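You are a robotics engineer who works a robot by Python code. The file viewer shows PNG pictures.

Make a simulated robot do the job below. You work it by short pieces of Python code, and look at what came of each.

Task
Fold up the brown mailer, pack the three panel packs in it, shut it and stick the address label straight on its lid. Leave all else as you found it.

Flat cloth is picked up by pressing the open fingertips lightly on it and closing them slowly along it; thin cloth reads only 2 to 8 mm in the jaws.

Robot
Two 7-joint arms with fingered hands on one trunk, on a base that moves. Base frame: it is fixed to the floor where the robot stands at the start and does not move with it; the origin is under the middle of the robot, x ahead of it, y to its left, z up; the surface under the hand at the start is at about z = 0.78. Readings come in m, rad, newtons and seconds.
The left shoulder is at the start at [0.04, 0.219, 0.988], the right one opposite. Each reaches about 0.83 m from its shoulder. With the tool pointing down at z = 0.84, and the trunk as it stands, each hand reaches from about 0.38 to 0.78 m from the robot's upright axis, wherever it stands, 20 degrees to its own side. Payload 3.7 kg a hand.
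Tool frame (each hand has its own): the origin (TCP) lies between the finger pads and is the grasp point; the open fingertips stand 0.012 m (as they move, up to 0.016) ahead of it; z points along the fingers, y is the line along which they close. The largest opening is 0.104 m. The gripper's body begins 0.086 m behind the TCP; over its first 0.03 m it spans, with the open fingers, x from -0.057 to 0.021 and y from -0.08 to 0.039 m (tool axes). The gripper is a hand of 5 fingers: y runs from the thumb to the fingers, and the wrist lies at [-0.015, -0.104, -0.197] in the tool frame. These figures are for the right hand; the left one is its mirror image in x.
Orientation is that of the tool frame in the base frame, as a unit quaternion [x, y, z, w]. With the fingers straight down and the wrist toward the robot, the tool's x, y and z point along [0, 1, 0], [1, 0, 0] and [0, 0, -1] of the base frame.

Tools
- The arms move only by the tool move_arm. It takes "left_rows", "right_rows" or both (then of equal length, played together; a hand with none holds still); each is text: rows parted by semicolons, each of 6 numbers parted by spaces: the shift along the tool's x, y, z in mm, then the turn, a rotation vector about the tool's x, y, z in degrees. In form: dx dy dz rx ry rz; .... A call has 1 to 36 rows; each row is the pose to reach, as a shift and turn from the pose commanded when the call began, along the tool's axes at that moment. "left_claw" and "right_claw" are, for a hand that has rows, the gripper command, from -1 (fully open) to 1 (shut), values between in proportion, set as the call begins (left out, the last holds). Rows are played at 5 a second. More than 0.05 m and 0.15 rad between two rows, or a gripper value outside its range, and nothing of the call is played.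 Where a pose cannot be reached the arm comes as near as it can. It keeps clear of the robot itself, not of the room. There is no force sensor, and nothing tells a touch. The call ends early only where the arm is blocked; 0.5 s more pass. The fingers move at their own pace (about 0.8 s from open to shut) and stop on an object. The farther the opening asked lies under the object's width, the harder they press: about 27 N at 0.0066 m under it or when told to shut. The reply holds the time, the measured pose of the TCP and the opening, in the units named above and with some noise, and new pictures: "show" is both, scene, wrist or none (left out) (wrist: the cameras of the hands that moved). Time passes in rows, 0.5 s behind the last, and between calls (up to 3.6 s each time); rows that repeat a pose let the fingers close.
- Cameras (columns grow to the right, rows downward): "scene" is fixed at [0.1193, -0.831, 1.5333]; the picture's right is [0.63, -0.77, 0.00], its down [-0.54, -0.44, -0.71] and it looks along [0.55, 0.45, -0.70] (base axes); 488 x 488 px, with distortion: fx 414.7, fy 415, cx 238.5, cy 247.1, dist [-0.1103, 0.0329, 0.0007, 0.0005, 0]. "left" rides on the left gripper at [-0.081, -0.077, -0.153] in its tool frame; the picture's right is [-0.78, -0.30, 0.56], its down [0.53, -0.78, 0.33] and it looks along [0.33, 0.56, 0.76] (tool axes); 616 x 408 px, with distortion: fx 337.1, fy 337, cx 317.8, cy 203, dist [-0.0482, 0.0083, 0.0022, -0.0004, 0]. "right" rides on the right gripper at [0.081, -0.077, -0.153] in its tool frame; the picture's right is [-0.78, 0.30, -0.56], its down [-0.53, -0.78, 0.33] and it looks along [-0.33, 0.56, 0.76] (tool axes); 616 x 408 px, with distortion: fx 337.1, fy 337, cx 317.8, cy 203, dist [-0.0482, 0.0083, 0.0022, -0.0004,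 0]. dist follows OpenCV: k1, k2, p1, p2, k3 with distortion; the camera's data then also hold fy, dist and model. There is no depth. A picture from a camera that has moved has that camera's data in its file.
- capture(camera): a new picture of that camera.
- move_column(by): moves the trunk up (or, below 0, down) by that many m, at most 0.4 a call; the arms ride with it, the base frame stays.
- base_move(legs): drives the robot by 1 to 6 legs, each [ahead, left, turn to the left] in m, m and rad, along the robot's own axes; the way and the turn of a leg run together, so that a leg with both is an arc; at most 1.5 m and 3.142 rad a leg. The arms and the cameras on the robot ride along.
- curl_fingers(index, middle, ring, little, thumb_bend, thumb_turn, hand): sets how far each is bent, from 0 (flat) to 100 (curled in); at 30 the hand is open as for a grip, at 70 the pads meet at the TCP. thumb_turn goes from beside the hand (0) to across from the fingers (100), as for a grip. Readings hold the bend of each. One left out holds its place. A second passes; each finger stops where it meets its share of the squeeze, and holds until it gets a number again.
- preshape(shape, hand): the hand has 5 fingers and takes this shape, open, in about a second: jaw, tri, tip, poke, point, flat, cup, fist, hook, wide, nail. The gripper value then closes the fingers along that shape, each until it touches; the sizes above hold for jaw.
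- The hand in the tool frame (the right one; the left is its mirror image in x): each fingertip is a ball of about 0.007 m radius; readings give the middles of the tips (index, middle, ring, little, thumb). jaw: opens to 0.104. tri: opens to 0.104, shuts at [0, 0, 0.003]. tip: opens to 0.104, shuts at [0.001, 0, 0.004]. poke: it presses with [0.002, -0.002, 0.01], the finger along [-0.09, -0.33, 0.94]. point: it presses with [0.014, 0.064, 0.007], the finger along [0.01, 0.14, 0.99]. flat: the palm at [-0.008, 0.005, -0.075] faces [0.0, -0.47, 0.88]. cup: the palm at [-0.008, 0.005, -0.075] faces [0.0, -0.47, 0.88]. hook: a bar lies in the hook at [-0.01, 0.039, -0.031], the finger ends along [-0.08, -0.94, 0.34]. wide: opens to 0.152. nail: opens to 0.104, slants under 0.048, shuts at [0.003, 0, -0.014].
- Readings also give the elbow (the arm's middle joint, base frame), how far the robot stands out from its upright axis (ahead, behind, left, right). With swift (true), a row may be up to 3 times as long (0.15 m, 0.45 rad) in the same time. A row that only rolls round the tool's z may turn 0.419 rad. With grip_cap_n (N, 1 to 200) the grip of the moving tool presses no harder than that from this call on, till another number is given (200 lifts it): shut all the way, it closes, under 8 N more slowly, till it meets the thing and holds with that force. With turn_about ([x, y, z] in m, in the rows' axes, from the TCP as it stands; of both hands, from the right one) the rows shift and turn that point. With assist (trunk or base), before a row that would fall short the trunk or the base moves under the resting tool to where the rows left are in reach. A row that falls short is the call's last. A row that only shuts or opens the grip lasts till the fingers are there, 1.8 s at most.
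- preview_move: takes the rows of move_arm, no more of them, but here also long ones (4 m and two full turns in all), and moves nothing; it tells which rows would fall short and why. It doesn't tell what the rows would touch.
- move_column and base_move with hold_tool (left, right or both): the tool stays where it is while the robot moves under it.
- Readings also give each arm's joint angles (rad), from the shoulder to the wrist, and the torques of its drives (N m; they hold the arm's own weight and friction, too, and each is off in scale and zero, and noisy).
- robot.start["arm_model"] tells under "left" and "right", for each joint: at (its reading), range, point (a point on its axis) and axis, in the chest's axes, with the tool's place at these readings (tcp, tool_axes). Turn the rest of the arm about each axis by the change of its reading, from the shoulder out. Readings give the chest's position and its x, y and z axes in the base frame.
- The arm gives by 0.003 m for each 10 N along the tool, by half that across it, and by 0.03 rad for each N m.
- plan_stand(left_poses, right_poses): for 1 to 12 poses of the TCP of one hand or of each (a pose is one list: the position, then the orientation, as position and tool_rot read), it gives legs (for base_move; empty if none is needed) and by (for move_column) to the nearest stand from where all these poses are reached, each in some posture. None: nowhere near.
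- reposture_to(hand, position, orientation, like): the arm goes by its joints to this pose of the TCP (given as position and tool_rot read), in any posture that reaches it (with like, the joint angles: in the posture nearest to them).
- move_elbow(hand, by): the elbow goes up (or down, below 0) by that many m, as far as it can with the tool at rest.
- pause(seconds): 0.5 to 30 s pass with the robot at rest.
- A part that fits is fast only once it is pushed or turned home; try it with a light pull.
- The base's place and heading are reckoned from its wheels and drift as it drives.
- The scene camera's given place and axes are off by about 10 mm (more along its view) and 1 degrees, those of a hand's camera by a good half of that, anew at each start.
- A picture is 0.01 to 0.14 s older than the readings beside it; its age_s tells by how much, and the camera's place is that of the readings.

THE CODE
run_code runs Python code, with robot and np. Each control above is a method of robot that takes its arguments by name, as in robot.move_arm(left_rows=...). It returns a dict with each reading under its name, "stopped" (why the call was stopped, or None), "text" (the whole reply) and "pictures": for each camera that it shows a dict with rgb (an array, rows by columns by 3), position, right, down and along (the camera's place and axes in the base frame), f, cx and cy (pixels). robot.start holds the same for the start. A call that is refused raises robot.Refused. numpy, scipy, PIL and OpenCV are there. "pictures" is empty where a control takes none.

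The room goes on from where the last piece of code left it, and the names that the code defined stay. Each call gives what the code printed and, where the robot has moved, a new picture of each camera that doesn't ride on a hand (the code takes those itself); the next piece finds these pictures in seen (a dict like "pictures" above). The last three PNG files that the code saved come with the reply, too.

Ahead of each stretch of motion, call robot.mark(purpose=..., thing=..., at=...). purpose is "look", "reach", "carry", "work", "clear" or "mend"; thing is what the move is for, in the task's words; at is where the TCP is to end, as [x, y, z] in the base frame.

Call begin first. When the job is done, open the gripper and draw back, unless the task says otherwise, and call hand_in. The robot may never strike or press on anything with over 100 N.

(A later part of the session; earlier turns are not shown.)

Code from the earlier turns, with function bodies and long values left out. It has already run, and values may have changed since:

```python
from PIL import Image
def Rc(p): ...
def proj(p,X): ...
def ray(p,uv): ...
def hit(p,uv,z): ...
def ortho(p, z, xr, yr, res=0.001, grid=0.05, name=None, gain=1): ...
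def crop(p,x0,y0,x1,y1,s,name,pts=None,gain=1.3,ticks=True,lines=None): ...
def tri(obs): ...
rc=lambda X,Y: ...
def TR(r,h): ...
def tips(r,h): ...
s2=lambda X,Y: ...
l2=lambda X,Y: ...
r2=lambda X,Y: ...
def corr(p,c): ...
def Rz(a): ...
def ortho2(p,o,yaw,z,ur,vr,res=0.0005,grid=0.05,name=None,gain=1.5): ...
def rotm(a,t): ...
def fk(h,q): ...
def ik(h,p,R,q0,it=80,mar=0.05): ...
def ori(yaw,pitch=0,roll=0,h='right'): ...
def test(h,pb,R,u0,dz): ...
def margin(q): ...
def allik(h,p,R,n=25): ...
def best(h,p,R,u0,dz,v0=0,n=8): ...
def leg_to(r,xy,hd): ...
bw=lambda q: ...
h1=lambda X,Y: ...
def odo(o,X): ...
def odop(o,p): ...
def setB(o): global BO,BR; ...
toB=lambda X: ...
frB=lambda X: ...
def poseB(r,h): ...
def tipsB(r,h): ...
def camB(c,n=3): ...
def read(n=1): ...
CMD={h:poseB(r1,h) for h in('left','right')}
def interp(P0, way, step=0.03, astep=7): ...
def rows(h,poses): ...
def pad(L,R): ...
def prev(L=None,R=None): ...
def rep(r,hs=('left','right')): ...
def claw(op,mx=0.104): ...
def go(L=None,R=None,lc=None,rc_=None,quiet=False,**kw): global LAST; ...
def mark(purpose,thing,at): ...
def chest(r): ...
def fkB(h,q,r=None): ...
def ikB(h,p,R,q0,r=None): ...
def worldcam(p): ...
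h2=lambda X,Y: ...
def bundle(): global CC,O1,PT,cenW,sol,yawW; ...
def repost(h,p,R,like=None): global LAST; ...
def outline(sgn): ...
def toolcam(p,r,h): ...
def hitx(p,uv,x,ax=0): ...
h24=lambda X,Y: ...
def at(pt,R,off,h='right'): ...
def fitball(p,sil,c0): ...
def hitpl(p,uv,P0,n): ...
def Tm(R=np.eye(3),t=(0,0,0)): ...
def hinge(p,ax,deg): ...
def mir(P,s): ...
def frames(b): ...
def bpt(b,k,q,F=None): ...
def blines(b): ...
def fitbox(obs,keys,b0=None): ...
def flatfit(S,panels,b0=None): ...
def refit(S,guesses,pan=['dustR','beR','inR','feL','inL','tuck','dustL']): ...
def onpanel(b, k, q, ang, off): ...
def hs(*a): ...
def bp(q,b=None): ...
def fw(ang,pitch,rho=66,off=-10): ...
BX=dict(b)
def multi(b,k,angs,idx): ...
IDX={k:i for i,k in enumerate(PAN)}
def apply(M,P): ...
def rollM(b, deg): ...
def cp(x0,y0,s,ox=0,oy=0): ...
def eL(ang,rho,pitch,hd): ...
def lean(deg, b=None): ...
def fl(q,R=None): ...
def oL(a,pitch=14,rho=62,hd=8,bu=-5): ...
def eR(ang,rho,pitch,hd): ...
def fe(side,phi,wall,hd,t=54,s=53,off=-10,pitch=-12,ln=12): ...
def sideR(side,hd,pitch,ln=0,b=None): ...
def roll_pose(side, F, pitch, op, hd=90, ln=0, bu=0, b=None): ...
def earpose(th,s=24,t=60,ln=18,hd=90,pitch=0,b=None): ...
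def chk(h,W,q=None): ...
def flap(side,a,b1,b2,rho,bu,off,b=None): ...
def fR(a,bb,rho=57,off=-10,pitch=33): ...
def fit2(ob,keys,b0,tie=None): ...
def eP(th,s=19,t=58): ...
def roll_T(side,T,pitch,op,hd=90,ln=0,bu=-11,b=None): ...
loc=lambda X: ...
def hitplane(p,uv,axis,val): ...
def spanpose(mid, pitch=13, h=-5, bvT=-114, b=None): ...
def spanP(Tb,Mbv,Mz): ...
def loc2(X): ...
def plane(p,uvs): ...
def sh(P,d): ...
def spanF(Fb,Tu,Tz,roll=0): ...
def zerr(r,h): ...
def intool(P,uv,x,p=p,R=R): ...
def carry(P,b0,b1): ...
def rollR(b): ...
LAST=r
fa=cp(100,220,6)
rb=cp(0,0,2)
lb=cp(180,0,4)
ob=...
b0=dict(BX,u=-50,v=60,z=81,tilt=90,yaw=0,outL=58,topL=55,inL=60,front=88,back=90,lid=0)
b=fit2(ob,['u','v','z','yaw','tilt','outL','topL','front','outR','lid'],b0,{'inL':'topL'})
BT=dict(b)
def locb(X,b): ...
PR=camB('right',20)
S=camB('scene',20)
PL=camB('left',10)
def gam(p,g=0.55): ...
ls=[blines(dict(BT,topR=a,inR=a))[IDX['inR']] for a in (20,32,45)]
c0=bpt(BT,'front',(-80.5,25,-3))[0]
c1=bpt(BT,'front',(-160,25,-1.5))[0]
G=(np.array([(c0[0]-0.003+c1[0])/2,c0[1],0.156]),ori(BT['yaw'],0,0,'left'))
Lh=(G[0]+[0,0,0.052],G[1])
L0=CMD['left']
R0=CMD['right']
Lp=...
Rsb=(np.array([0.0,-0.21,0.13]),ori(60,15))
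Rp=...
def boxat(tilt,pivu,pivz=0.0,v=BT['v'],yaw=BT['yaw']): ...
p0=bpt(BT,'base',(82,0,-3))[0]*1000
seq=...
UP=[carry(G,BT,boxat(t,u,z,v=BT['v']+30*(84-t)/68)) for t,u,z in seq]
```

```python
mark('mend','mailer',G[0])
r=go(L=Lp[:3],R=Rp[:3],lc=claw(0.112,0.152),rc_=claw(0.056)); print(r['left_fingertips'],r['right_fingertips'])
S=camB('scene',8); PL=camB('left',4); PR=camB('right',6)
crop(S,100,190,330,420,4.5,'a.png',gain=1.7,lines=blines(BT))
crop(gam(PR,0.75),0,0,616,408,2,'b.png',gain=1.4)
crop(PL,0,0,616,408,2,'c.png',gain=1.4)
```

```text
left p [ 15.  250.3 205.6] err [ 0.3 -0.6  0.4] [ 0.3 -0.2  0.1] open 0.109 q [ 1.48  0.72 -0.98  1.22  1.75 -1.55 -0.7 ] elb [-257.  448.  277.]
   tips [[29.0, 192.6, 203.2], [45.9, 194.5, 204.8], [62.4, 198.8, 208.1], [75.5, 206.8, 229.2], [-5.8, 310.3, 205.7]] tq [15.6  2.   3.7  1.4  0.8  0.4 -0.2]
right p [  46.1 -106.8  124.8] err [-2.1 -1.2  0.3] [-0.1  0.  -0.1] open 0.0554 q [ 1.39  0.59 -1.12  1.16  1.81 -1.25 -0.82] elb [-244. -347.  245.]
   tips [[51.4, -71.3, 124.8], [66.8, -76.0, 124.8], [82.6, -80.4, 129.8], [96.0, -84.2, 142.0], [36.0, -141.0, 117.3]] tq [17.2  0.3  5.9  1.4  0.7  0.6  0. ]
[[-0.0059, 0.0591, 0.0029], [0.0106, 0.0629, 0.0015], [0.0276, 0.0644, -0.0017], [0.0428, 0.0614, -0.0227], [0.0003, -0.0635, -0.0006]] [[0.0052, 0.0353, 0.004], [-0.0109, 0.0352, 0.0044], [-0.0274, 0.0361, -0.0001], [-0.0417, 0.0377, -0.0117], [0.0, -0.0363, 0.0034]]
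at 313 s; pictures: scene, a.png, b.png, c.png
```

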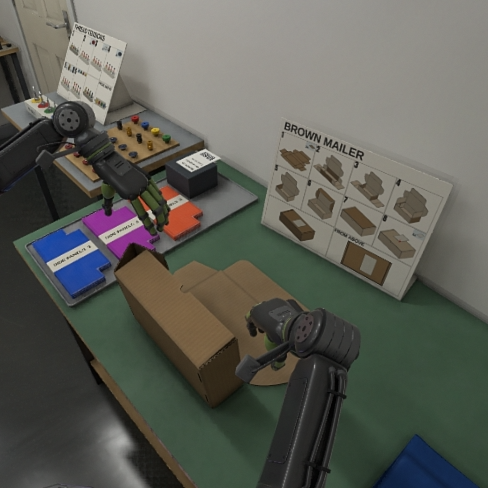

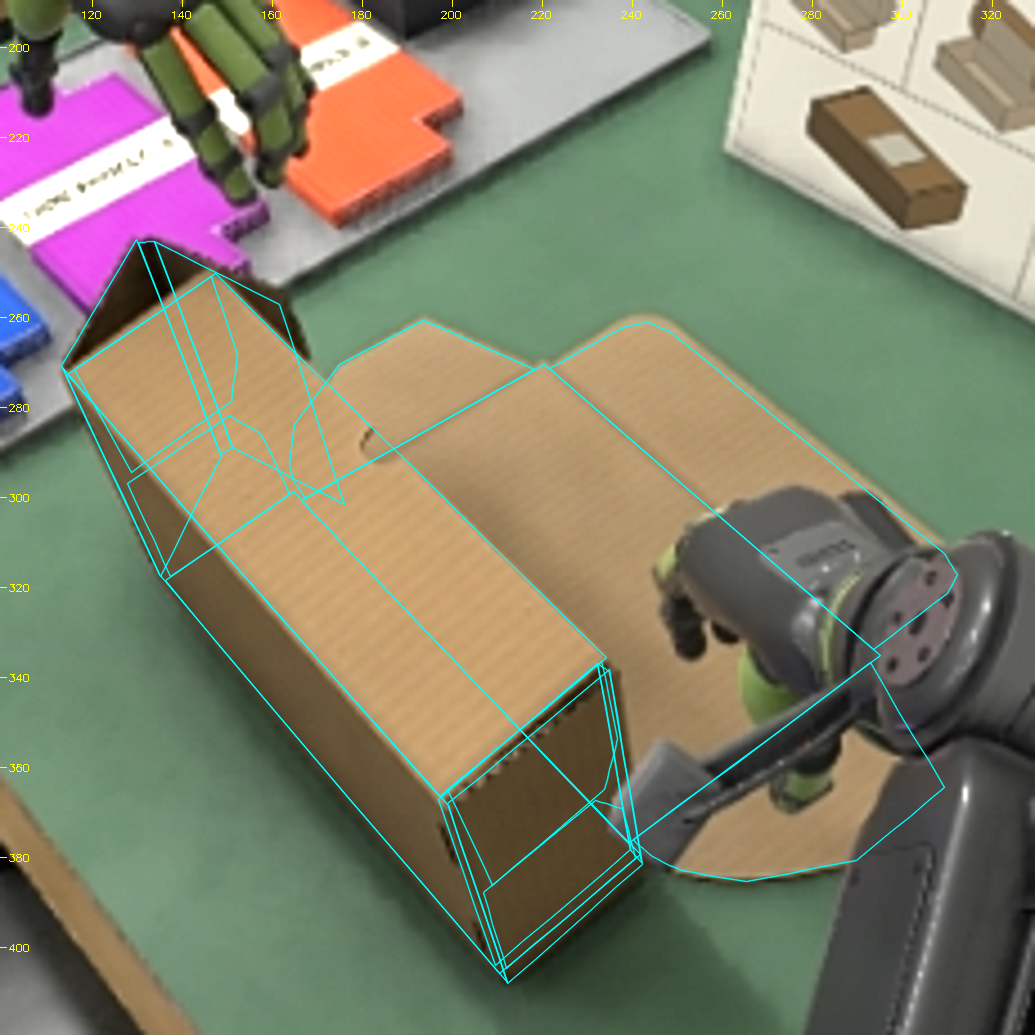

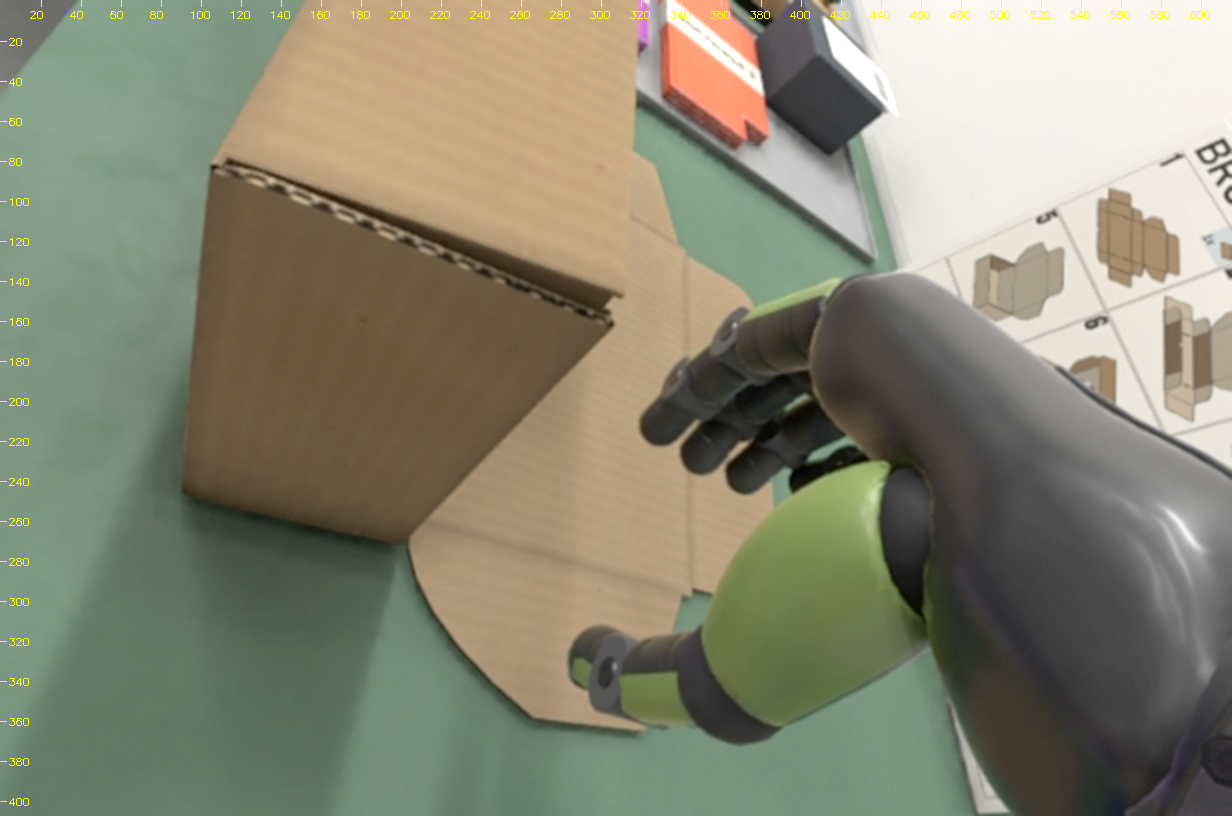

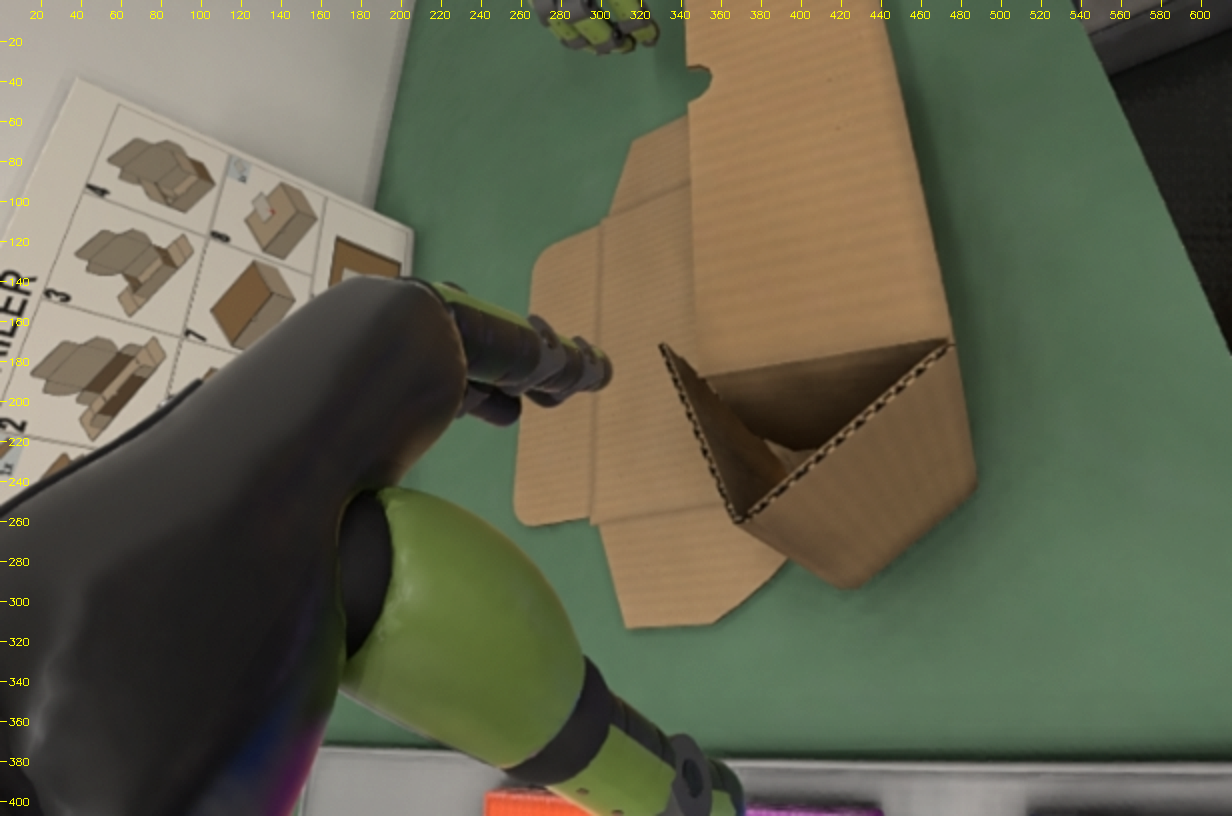

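```python
r=go(L=Lp[3:],R=Rp[3:])
S=camB('scene',8); PL=camB('left',4); PR=camB('right',6)
crop(PL,0,0,616,408,2,'b.png',gain=1.4,lines=[blines(BT)[IDX[k]] for k in ('front','base','outL','inL')],pts=tipsB(LAST,'left'))
crop(PR,0,0,616,408,2,'c.png',gain=1.4,lines=[blines(BT)[IDX[k]] for k in ('front','outR')],pts=tipsB(LAST,'left'))
```

```text
left p [-30.8  81.1 207.3] err [ 2.7 -1.7 -0.7] [ 0.4 -0.2  0.1] open 0.1096 q [ 1.64  0.44 -1.25  1.76  1.06 -1.69  1.19] elb [-216.  366.  310.]
   tips [[28.1, 73.6, 204.6], [32.4, 90.0, 206.2], [33.3, 107.2, 209.8], [31.7, 122.0, 230.6], [-94.3, 83.2, 207.7]] tq [14.8  1.4  4.2 -0.3 -0.7  0.2 -0.2]
right p [  -2.5 -211.9  129.8] err [-2.5 -1.9 -0.2] [-0.4 -0.1 -0. ] open 0.0554 q [ 1.24  1.   -1.04  1.49  1.93 -1.07 -0.72] elb [-338. -443.  233.]
   tips [[10.6, -178.8, 134.9], [24.5, -186.9, 134.6], [38.6, -195.3, 139.2], [50.3, -203.7, 150.9], [-19.6, -241.6, 117.4]] tq [14.4  2.2  6.3  1.   0.6  0.8  0.1]
at 316 s; pictures: scene, b.png, c.png
```

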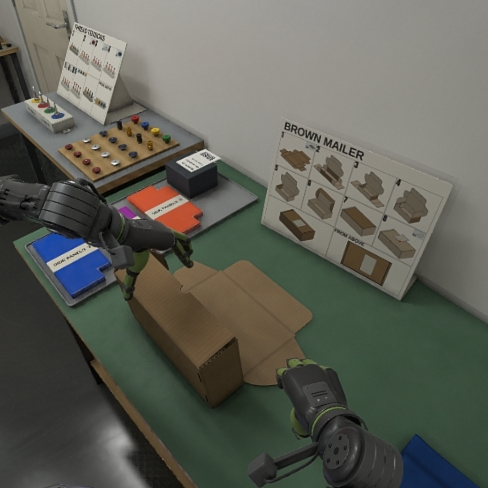

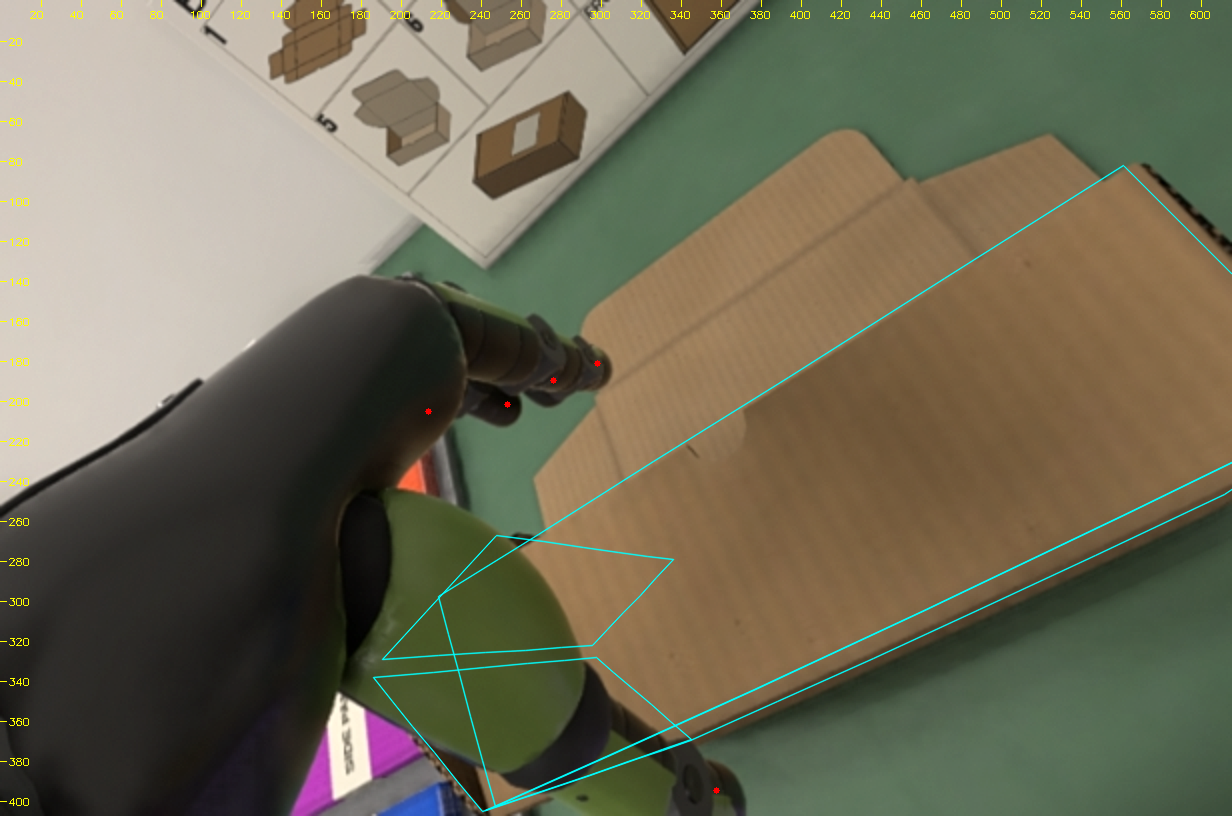

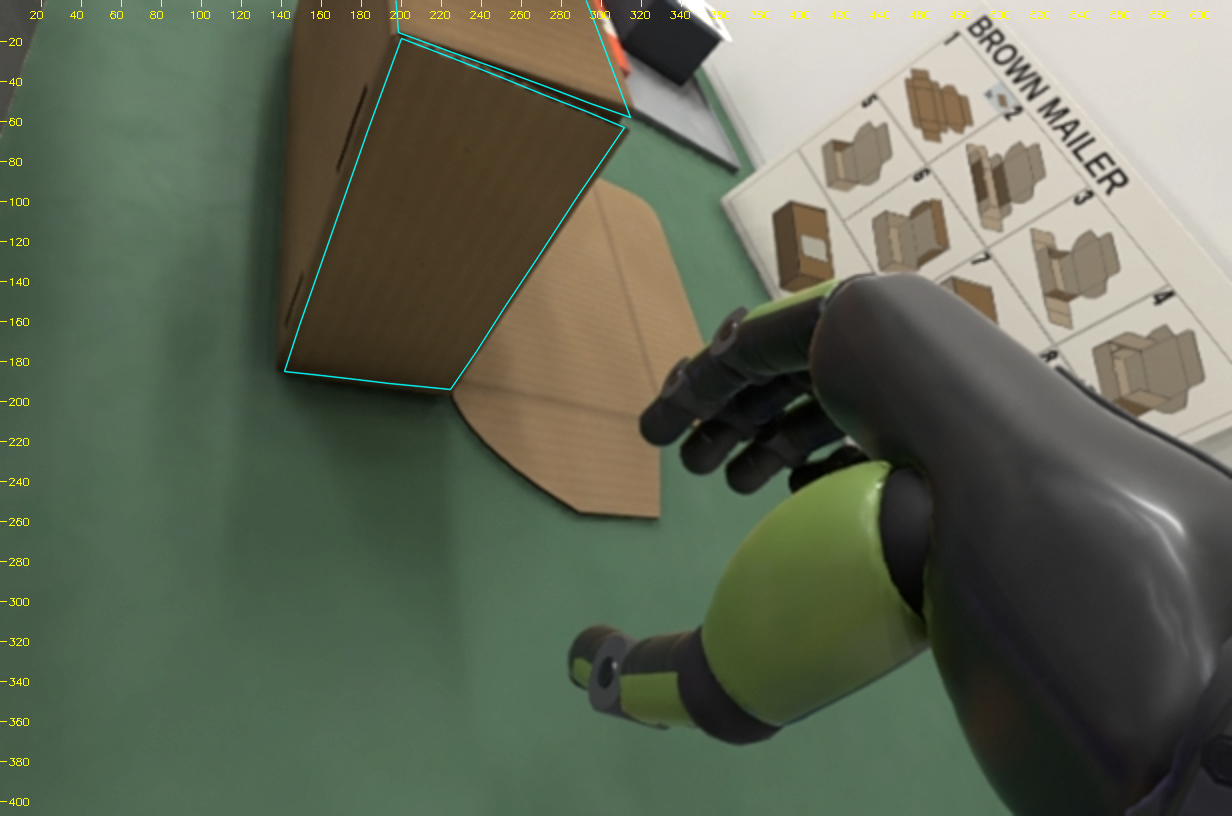

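```python
G=(np.array([-0.034,0.083,0.154]),G[1])
r=go(L=interp(CMD['left'],[G+(3,)]))
r=go(L=[G]*3,lc=1,grip_cap_n=15); print(r['left_fingertips'])
S=camB('scene',6); PL=camB('left',4); PR=camB('right',4)
Image.fromarray(hs(crop(S,90,190,330,420,3.5,None,gain=1.7,lines=[blines(BT)[IDX[k]] for k in ('front','outR','lid')]),crop(PL,150,0,616,408,2,None,gain=1.4))).save('a.png')
```

```text
left p [-30.8  83.4 155. ] err [3.2 0.4 1. ] [ 0.4 -0.2  0.1] open 0.1096 q [ 1.54  0.46 -1.3   1.81  0.97 -1.63  1.23] elb [-214.  374.  282.]
   tips [[28.1, 75.9, 152.3], [32.4, 92.3, 153.9], [33.2, 109.6, 157.5], [31.7, 124.4, 178.3], [-94.3, 85.5, 155.4]] tq [15.4  1.1  4.4 -0.2 -0.6  0.2 -0.2]
left p [-32.1  83.9 153.3] err [ 1.9  0.9 -0.7] [0.3 0.  0.1] open 0.0729 q [ 1.54  0.46 -1.3   1.81  0.97 -1.63  1.23] elb [-217.  379.  280.]
   tips [[16.7, 77.5, 147.8], [-8.2, 94.5, 149.4], [1.9, 111.2, 153.6], [27.8, 125.3, 173.9], [-77.1, 84.1, 149.0]] tq [15.2  0.1  4.4 -0.3 -0.8  0.2 -0.2]
[[-0.005, 0.0489, 0.0055], [0.0113, 0.0236, 0.004], [0.0283, 0.0332, -0.0001], [0.0433, 0.0586, -0.0203], [-0.0011, -0.045, 0.0044]]
at 321 s; pictures: scene, a.png
```

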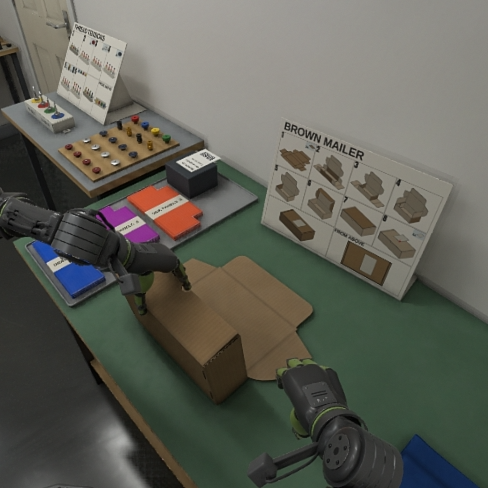

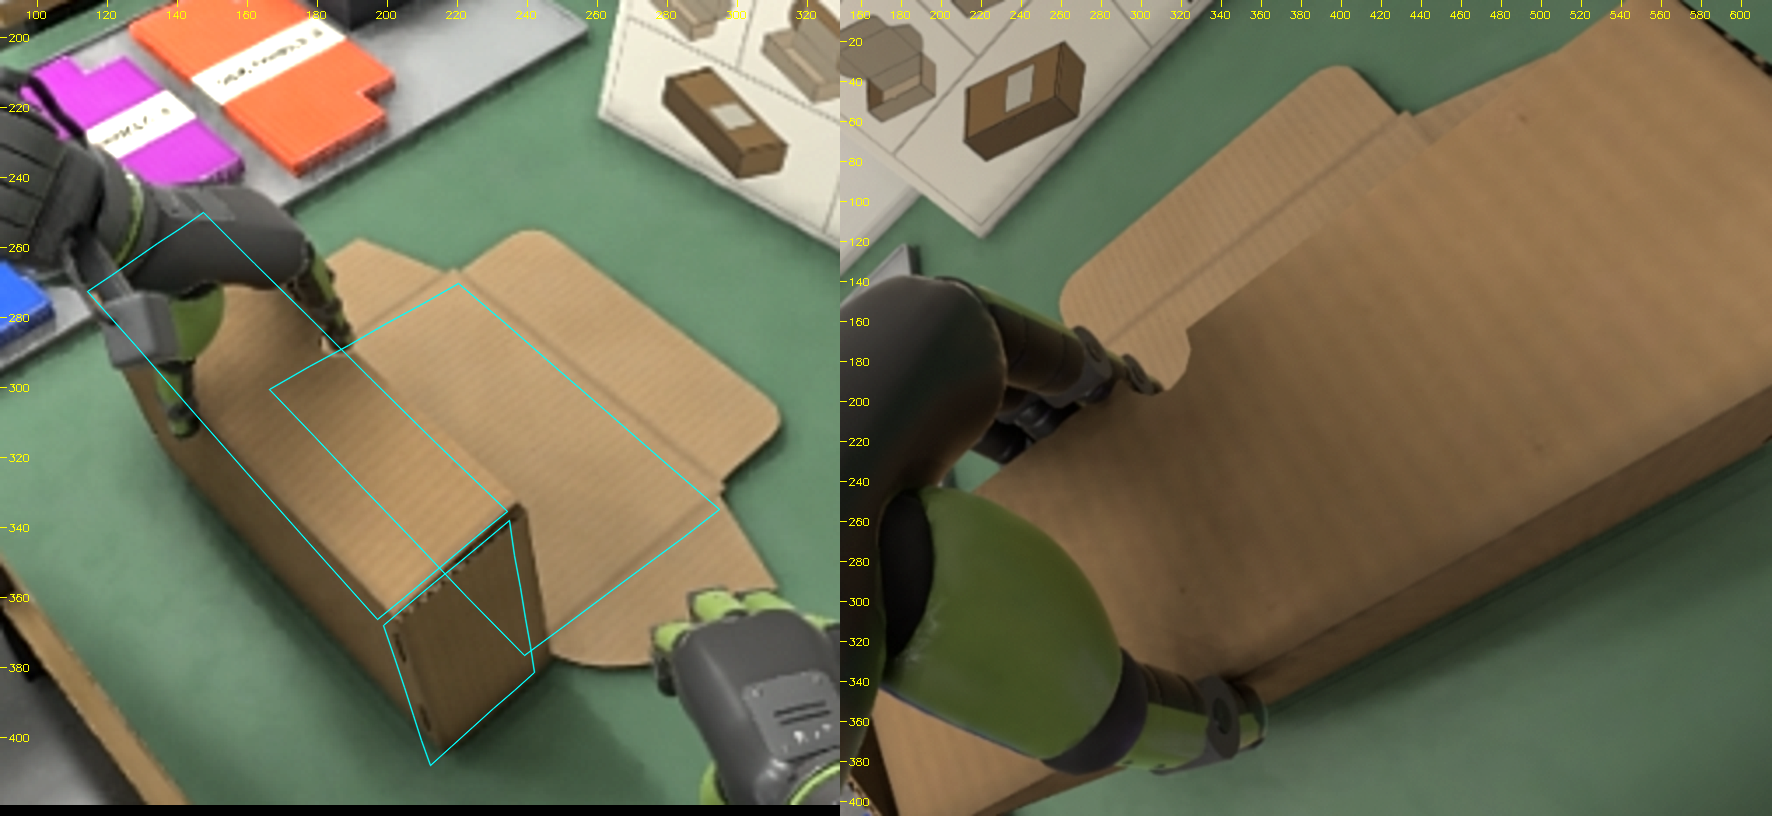

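```python
fa=cp(90,190,3.5); lb=cp(150,0,2,840)
ob=[(S,'front',(-158.5,-134,-3),fa(517,502)),(S,'front',(-80.5,-134,-3),fa(384,618)),(S,'outR',(82,-139,-3),fa(445,745)),(S,'outR',(82,-215,-3),fa(551,652)),(S,'dustL',(286,196,0),fa(359,239)),(S,'lid',(317,126.5,0),fa(457,269)),(S,'lid',(317,-126.5,0),fa(724,484))]
ob+=[(PL,'lid',(317,-126.5,0),lb(1410,112)),(PL,'front',(-158.5,-13,-3),lb(1187,328))]
b=fit2(ob,['u','v','z','yaw','tilt','lid'],BT); BT2=dict(b)
p0=bpt(BT2,'base',(82,0,-3))[0]*1000; print(p0, [locb(x,BT2).round(1) for x in tipsB(LAST,'left')])
def boxat(tilt,pivu,pivz=0.0,v=60,yaw=0):
    b=dict(BT2,tilt=tilt,yaw=yaw,u=0,v=v,z=0); p=bpt(b,'base',(82,0,-3))[0]*1000; b['u']=pivu-p[0]; b['z']=pivz-3.5-p[2]; return b
t0=BT2['tilt']; Gm=poseB(LAST,'left')
seq=[(t0-3,4,4),(74,16,5),(67,34,5),(60,54,5),(53,75,5),(46,96,5),(39,116,4),(32,135,3),(26,150,2),(21,160,1),(17,165,0)]
UP=[carry(Gm,BT2,boxat(t,p0[0]+u,z,v=BT2['v']+(88-BT2['v'])*(t0-t)/(t0-17),yaw=BT2['yaw']*(t-17)/(t0-17))) for t,u,z in seq]
UP=interp(CMD['left'],UP,step=0.04,astep=8.3); print(len(UP)); prev(L=UP)
for P in UP[-4:]: print((P[0]*1000).round(0),'wrist',((P[0]+P[1]@[0.015,-0.104,-0.197])*1000).round(0),'thenar',((P[0]+P[1]@[0,-0.068,-0.07])*1000).round(0),'thumb',((P[0]+P[1]@[0,-0.045,0.004])*1000).round(0))
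```

```text
{'u': -59.9, 'v': 57.3, 'z': 81.5, 'yaw': -0.1, 'tilt': 81.2, 'lid': -12.9} res [-2.8, -1.5, -0.7, -1.8, 1.6, 2.2, -0.1, 0.9, 0.6, -0.0, -0.2, 0.6, 0.0, 1.4, -2.1, -0.2, 0.3, -0.1]
[-50.316  57.298   0.013] [array([-53.8,  20.3,  85.8]), array([-59.2,  37.3,  61.5]), array([-61.8,  54. ,  72. ]), array([-77.9,  68.2, 100.7]), array([-69.3,  26.7,  -6.7])]
11
every row is in reach
left fingertips at the last pose, as now bent (base frame): [[0.464, -0.383, 0.904], [0.454, -0.364, 0.883], [0.457, -0.348, 0.894], [0.452, -0.333, 0.926], [0.423, -0.37, 0.822]]
[-19. 107. 113.] wrist [-236.  124.  164.] thenar [-117.  109.  108.] thumb [-46. 109.  77.]
[-16. 110. 101.] wrist [-237.  127.  129.] thenar [-112.  112.   85.] thumb [-38. 112.  62.]
[-14. 113.  90.] wrist [-237.  129.   98.] thenar [-109.  114.   65.] thumb [-33. 114.  49.]
[-15. 115.  80.] wrist [-238.  131.   72.] thenar [-108.  116.   49.] thumb [-31. 116.  37.]
at 321 s; pictures: scene
```

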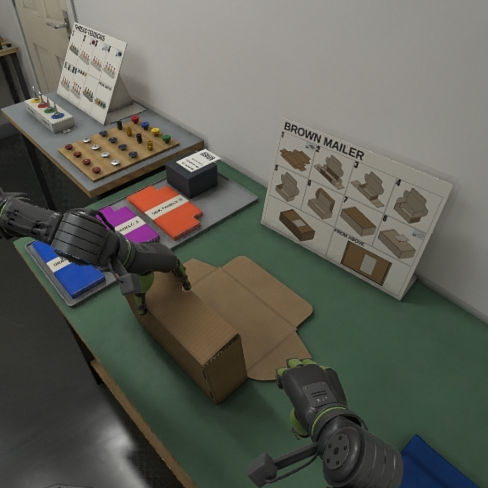

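```python
UP.append(carry(Gm,BT2,boxat(13,p0[0]+168,-1,v=88,yaw=0)))
mark('mend','mailer',UP[-1][0])
r=go(L=UP); print(r['left_fingertips'])
BU=boxat(13,p0[0]+168,0,v=88,yaw=0)
S=camB('scene',6); PL=camB('left',4); PR=camB('right',4)
crop(S,70,130,370,430,3.5,'a.png',gain=1.7,lines=blines(BU))
crop(PR,0,0,616,408,2,'b.png',gain=1.4,lines=[blines(BU)[IDX[k]] for k in ('front','outR','lid')])
```

```text
left p [-15.1 115.   69.6] err [2.8 0.4 0.3] [ 0.  -0.1 -0.1] open 0.0716 q [ 1.13  0.56 -1.9   1.93 -0.85 -1.64  1.89] elb [-262.  403.  160.]
   tips [[8.1, 107.0, 110.8], [-3.0, 125.3, 88.6], [-3.4, 141.0, 100.3], [-12.0, 155.7, 132.6], [-28.1, 116.3, 25.7]] tq [12.6  1.   3.5  2.7 -1.4 -0.5 -0.1]
[[-0.0067, 0.047, 0.0063], [0.0109, 0.0218, 0.0043], [0.0269, 0.0321, -0.0004], [0.0424, 0.0585, -0.0202], [0.0, -0.0456, 0.0042]]
at 324 s; pictures: scene, a.png, b.png
```

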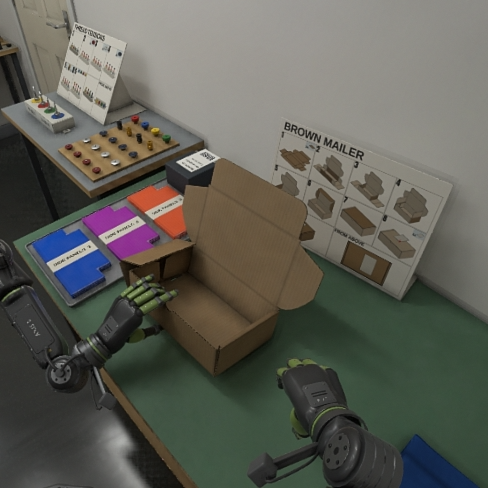

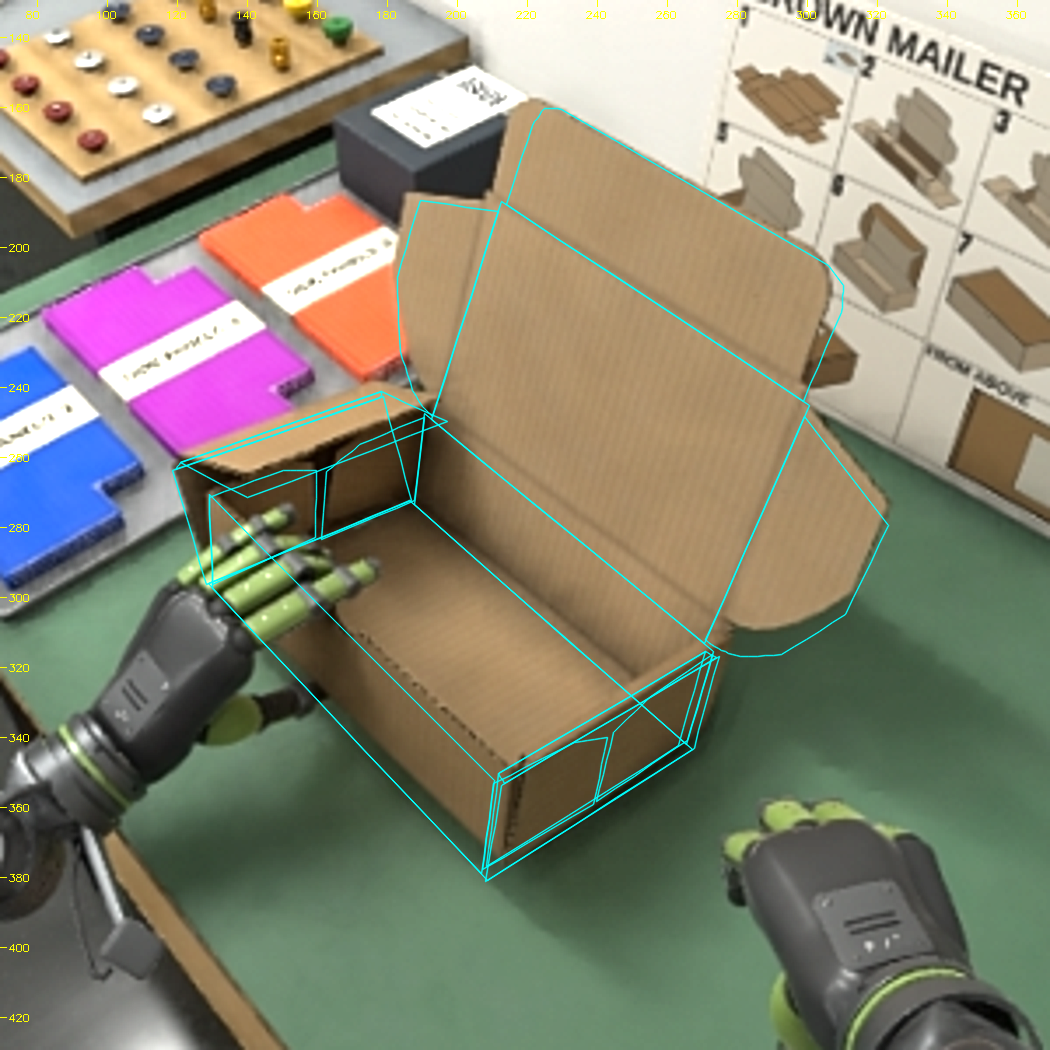

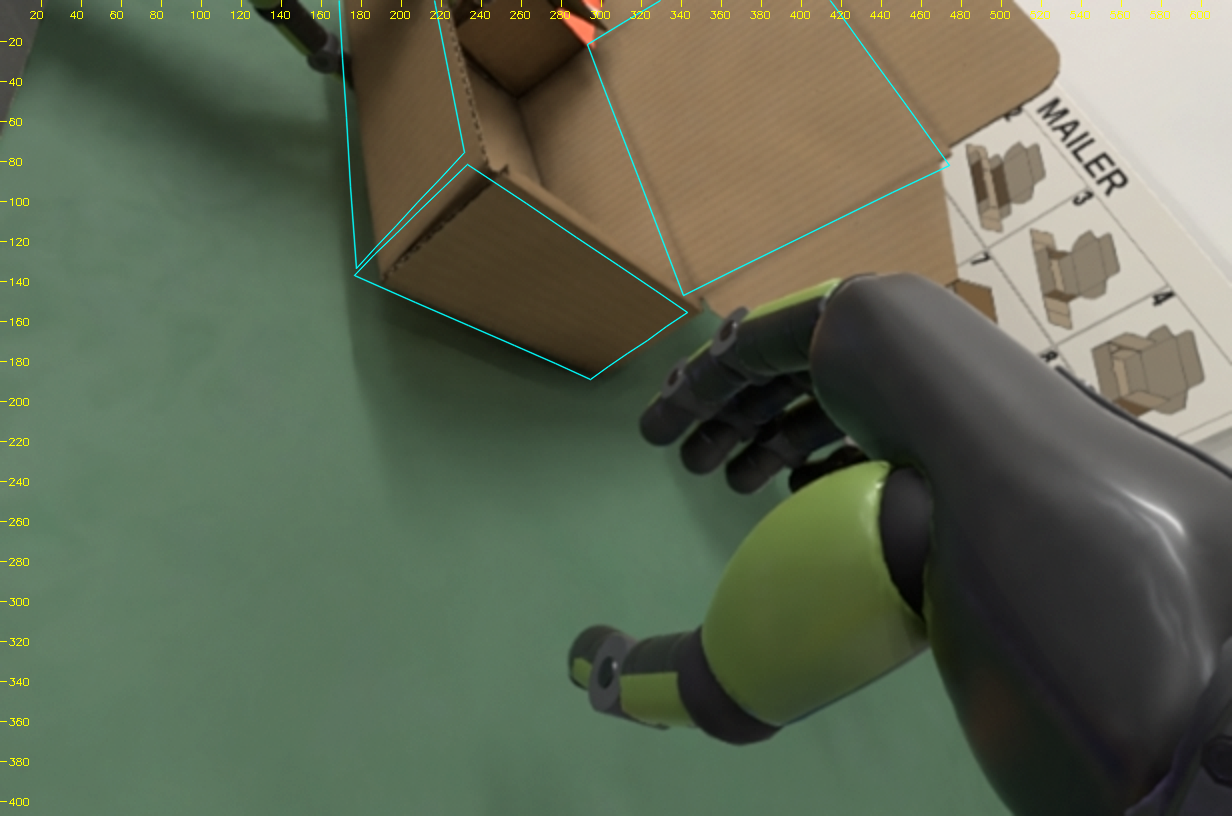

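```python
L0=CMD['left']
Lp=[L0,(L0[0]+[-0.008,0,0.001],L0[1]),(L0[0]+[-0.022,0,0.001],L0[1]),(L0[0]+[-0.04,0,0.006],L0[1])]
Lp+=interp(Lp[-1],[(L0[0]+[-0.06,0.015,0.05],ori(-5,55,0,'left'),2),(np.array([-0.06,0.175,0.16]),ori(-15,35,0,'left'),3)])
r=go(L=Lp,lc=claw(0.108,0.152))
S=camB('scene',8); PL=camB('left',4); PR=camB('right',4)
BU=dict(BT2,tilt=0,z=0,u=40,v=88,yaw=2)
crop(S,70,130,370,430,4,'a.png',gain=1.7)
crop(PR,0,0,616,408,2,'b.png',gain=1.4); crop(PL,0,0,616,408,2,'c.png',gain=1.4)
```

```text
left p [-58.1 174.  159.7] err [ 1.9 -1.  -0.3] [ 0.3 -0.1  0.3] open 0.1073 q [ 1.6   1.06 -1.7   2.38  0.24 -1.08  1.49] elb [-337.  520.  287.]
   tips [[-10.1, 154.9, 193.3], [-5.1, 172.4, 192.7], [-1.8, 188.3, 195.3], [-11.7, 206.2, 211.1], [-105.9, 187.1, 123.9]] tq [10.2 -0.3  3.8  0.3 -1.2 -0.  -0.1]
at 328 s; pictures: scene, a.png, b.png, c.png
```

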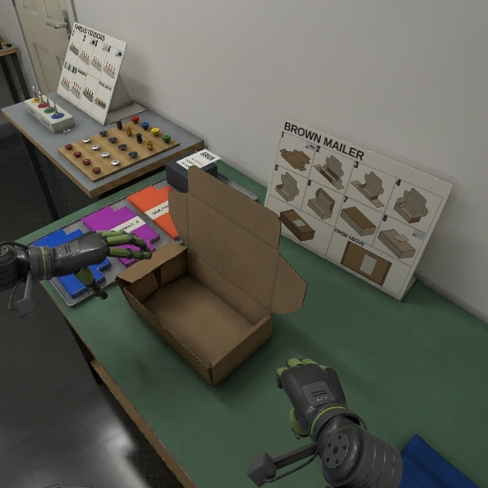

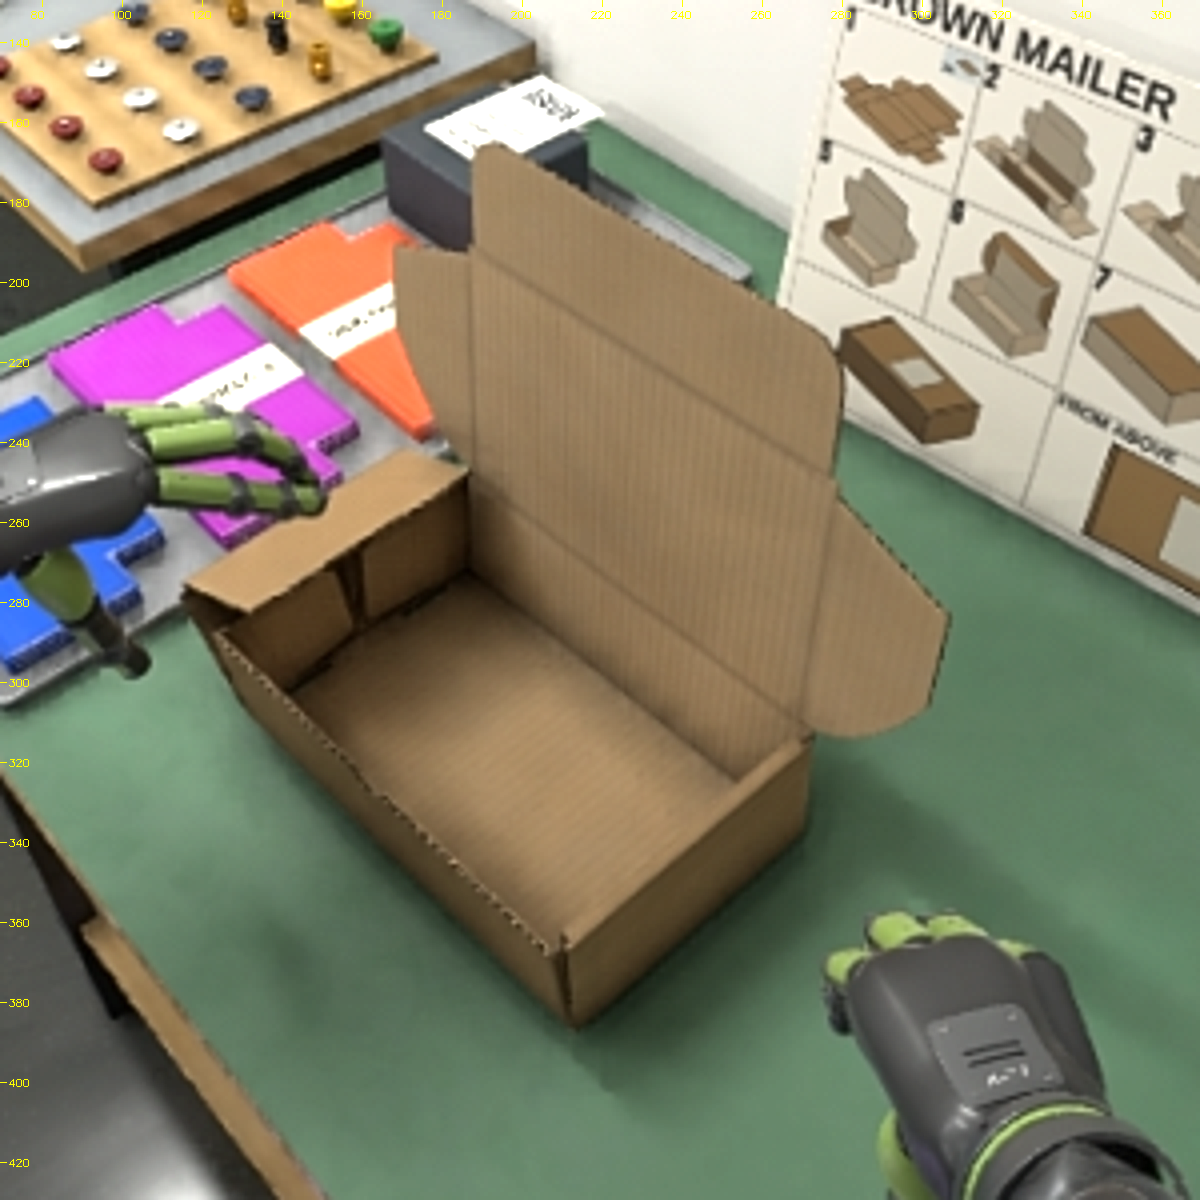

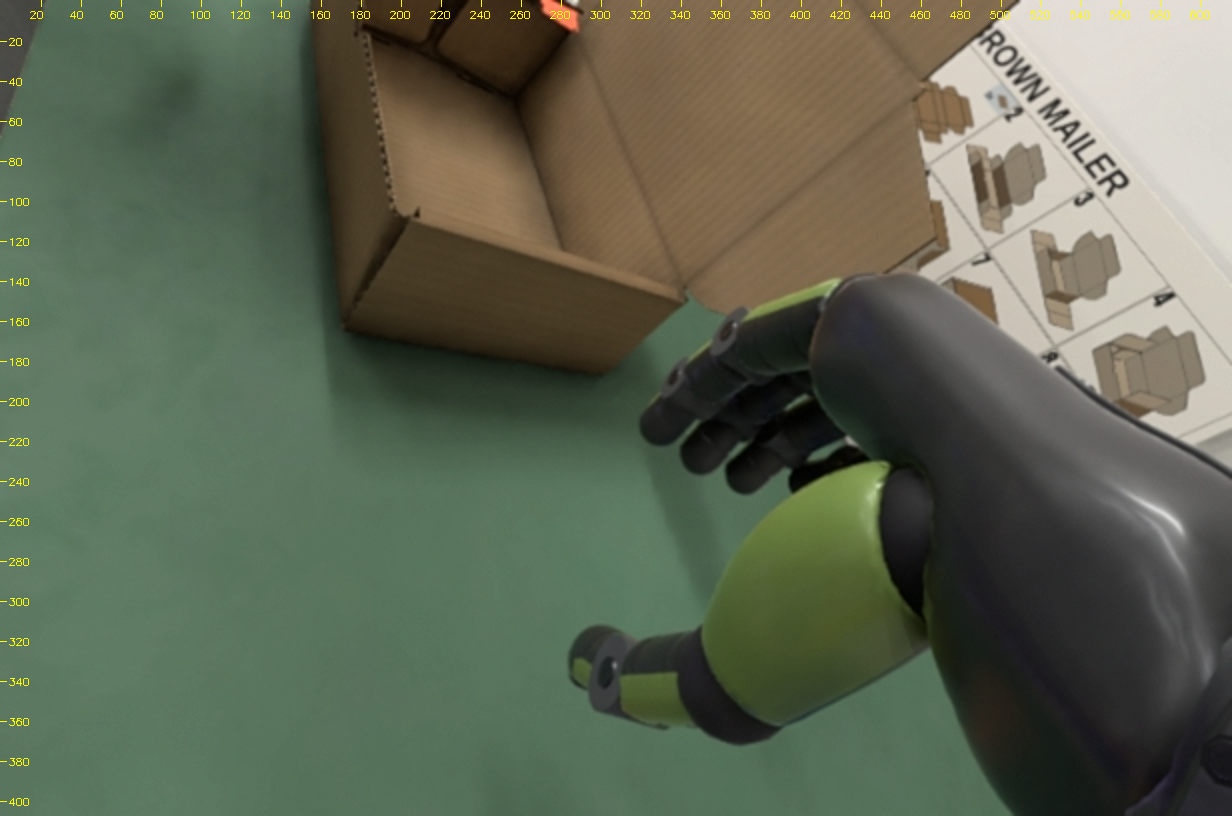

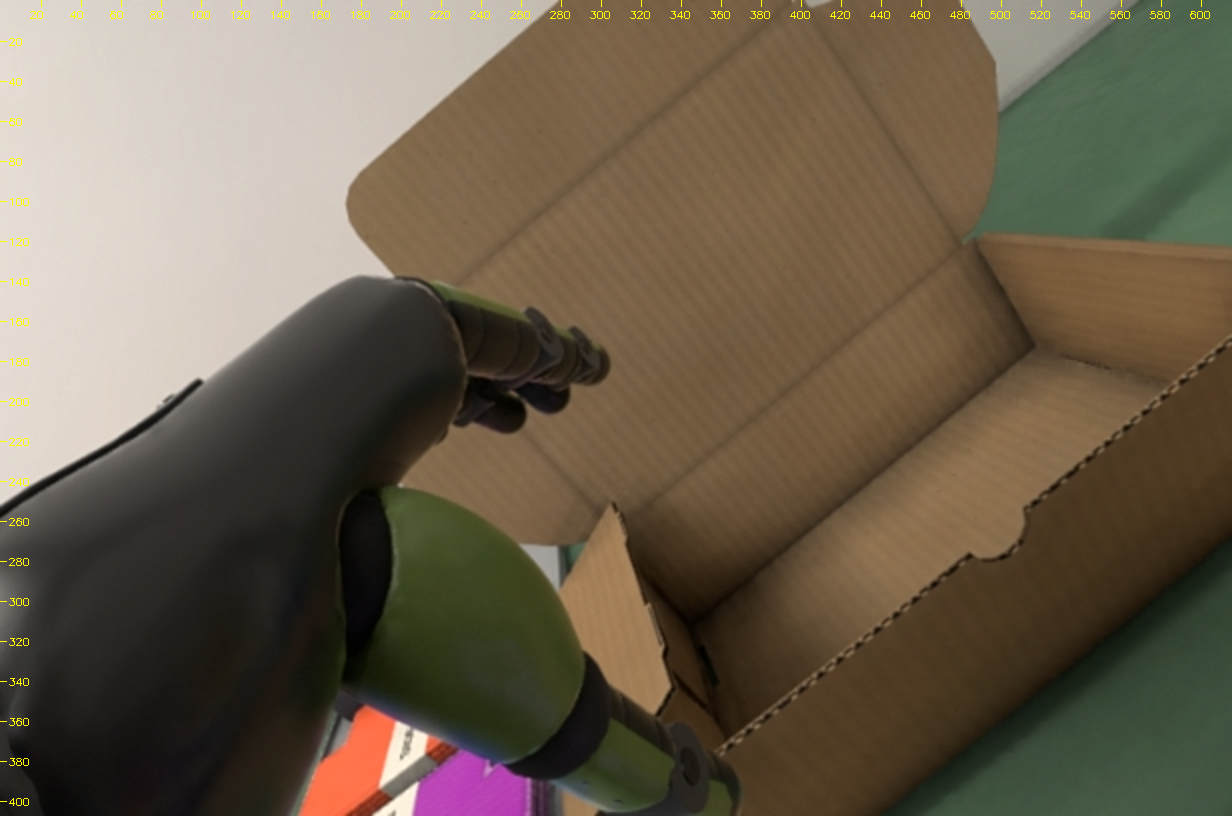

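```python
fa=cp(70,130,4); rb=cp(0,0,2); lb=rb
ob=[(S,'front',(-158.5,-134,-1),fa(556,953)),(S,'outR',(-82,-139,-3),fa(575,1028)),(S,'outR',(82,-139,-3),fa(806,830)),(S,'outR',(82,-215,-2),fa(811,738)),(S,'dustL',(286,196,0),fa(392,248)),(S,'dustR',(286,-196,0),fa(948,615)),(S,'lid',(317,126.5,0),fa(469,251)),(S,'lid',(317,-126.5,0),fa(836,481)),(S,'outL',(-82,215,-2),fa(184,591)),(S,'inL',(-75.5,298,-1),fa(247,612)),(S,'inL',(75.5,298,-1),fa(467,471)),(S,'front',(-158.5,134,-1),fa(219,633))]
ob+=[(PR,'outR',(-82,-139,-3),rb(343,328)),(PR,'outR',(82,-139,-3),rb(603,373)),(PR,'outR',(82,-215,-2),rb(686,299)),(PR,'front',(-158.5,-134,-1),rb(397,214)),(PR,'lid',(317,-126.5,0),rb(918,90))]
ob+=[(PL,'front',(-158.5,13,-1),lb(970,555)),(PL,'front',(-158.5,-13,-1),lb(1028,510)),(PL,'inL',(75.5,298,-1),lb(614,502)),(PL,'dustR',(286,-196,0),lb(995,64)),(PL,'base',(79,-129,0),lb(1035,346))]
b=fit2(ob,['u','v','yaw','outL','topL','front','back','lid'],dict(BU,tilt=0,z=0,roll=0),{'inL':'topL'})
BX.update(b); BX.update(outR=90,topR=90,inR=90)
crop(S,70,130,370,430,4,'a.png',gain=1.7,lines=blines(BX))
for nm,k,q in [('outer top','outL',(0,215,-3)),('strip end','topL',(0,222,-3)),('inner end','inL',(0,298,-3))]: print(nm,loc2(bpt(BX,k,q)[0]).round(1))
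```

```text
{'u': 43.8, 'v': 92.8, 'yaw': 2.5, 'outL': 52.5, 'topL': 52.8, 'front': 83.5, 'back': 99.4, 'lid': -22.6} res [-3.3, -0.4, 0.4, 1.5, -0.7, 0.6, -1.0, 1.1, -1.7, -0.2, -1.5, 1.2, 0.3, -0.5, 0.0, 0.7, -2.3, 1.3, -0.1, 0.9, 0.2, 0.8, -2.7, 0.0, 2.8, 2.7, 2.1, 1.9, -1.2, 1.5, -1.3, -4.4, 0.1, 2.9, -2.9, -0.1, -0.0, -3.6, -0.6, -0.3, -28.9, -47.8, -2.0, 0.4]
outer top [  0.  187.6  58.5]
strip end [  0.  186.3  67.9]
inner end [  0.  114.   98.2]
at 328 s; pictures: a.png
```

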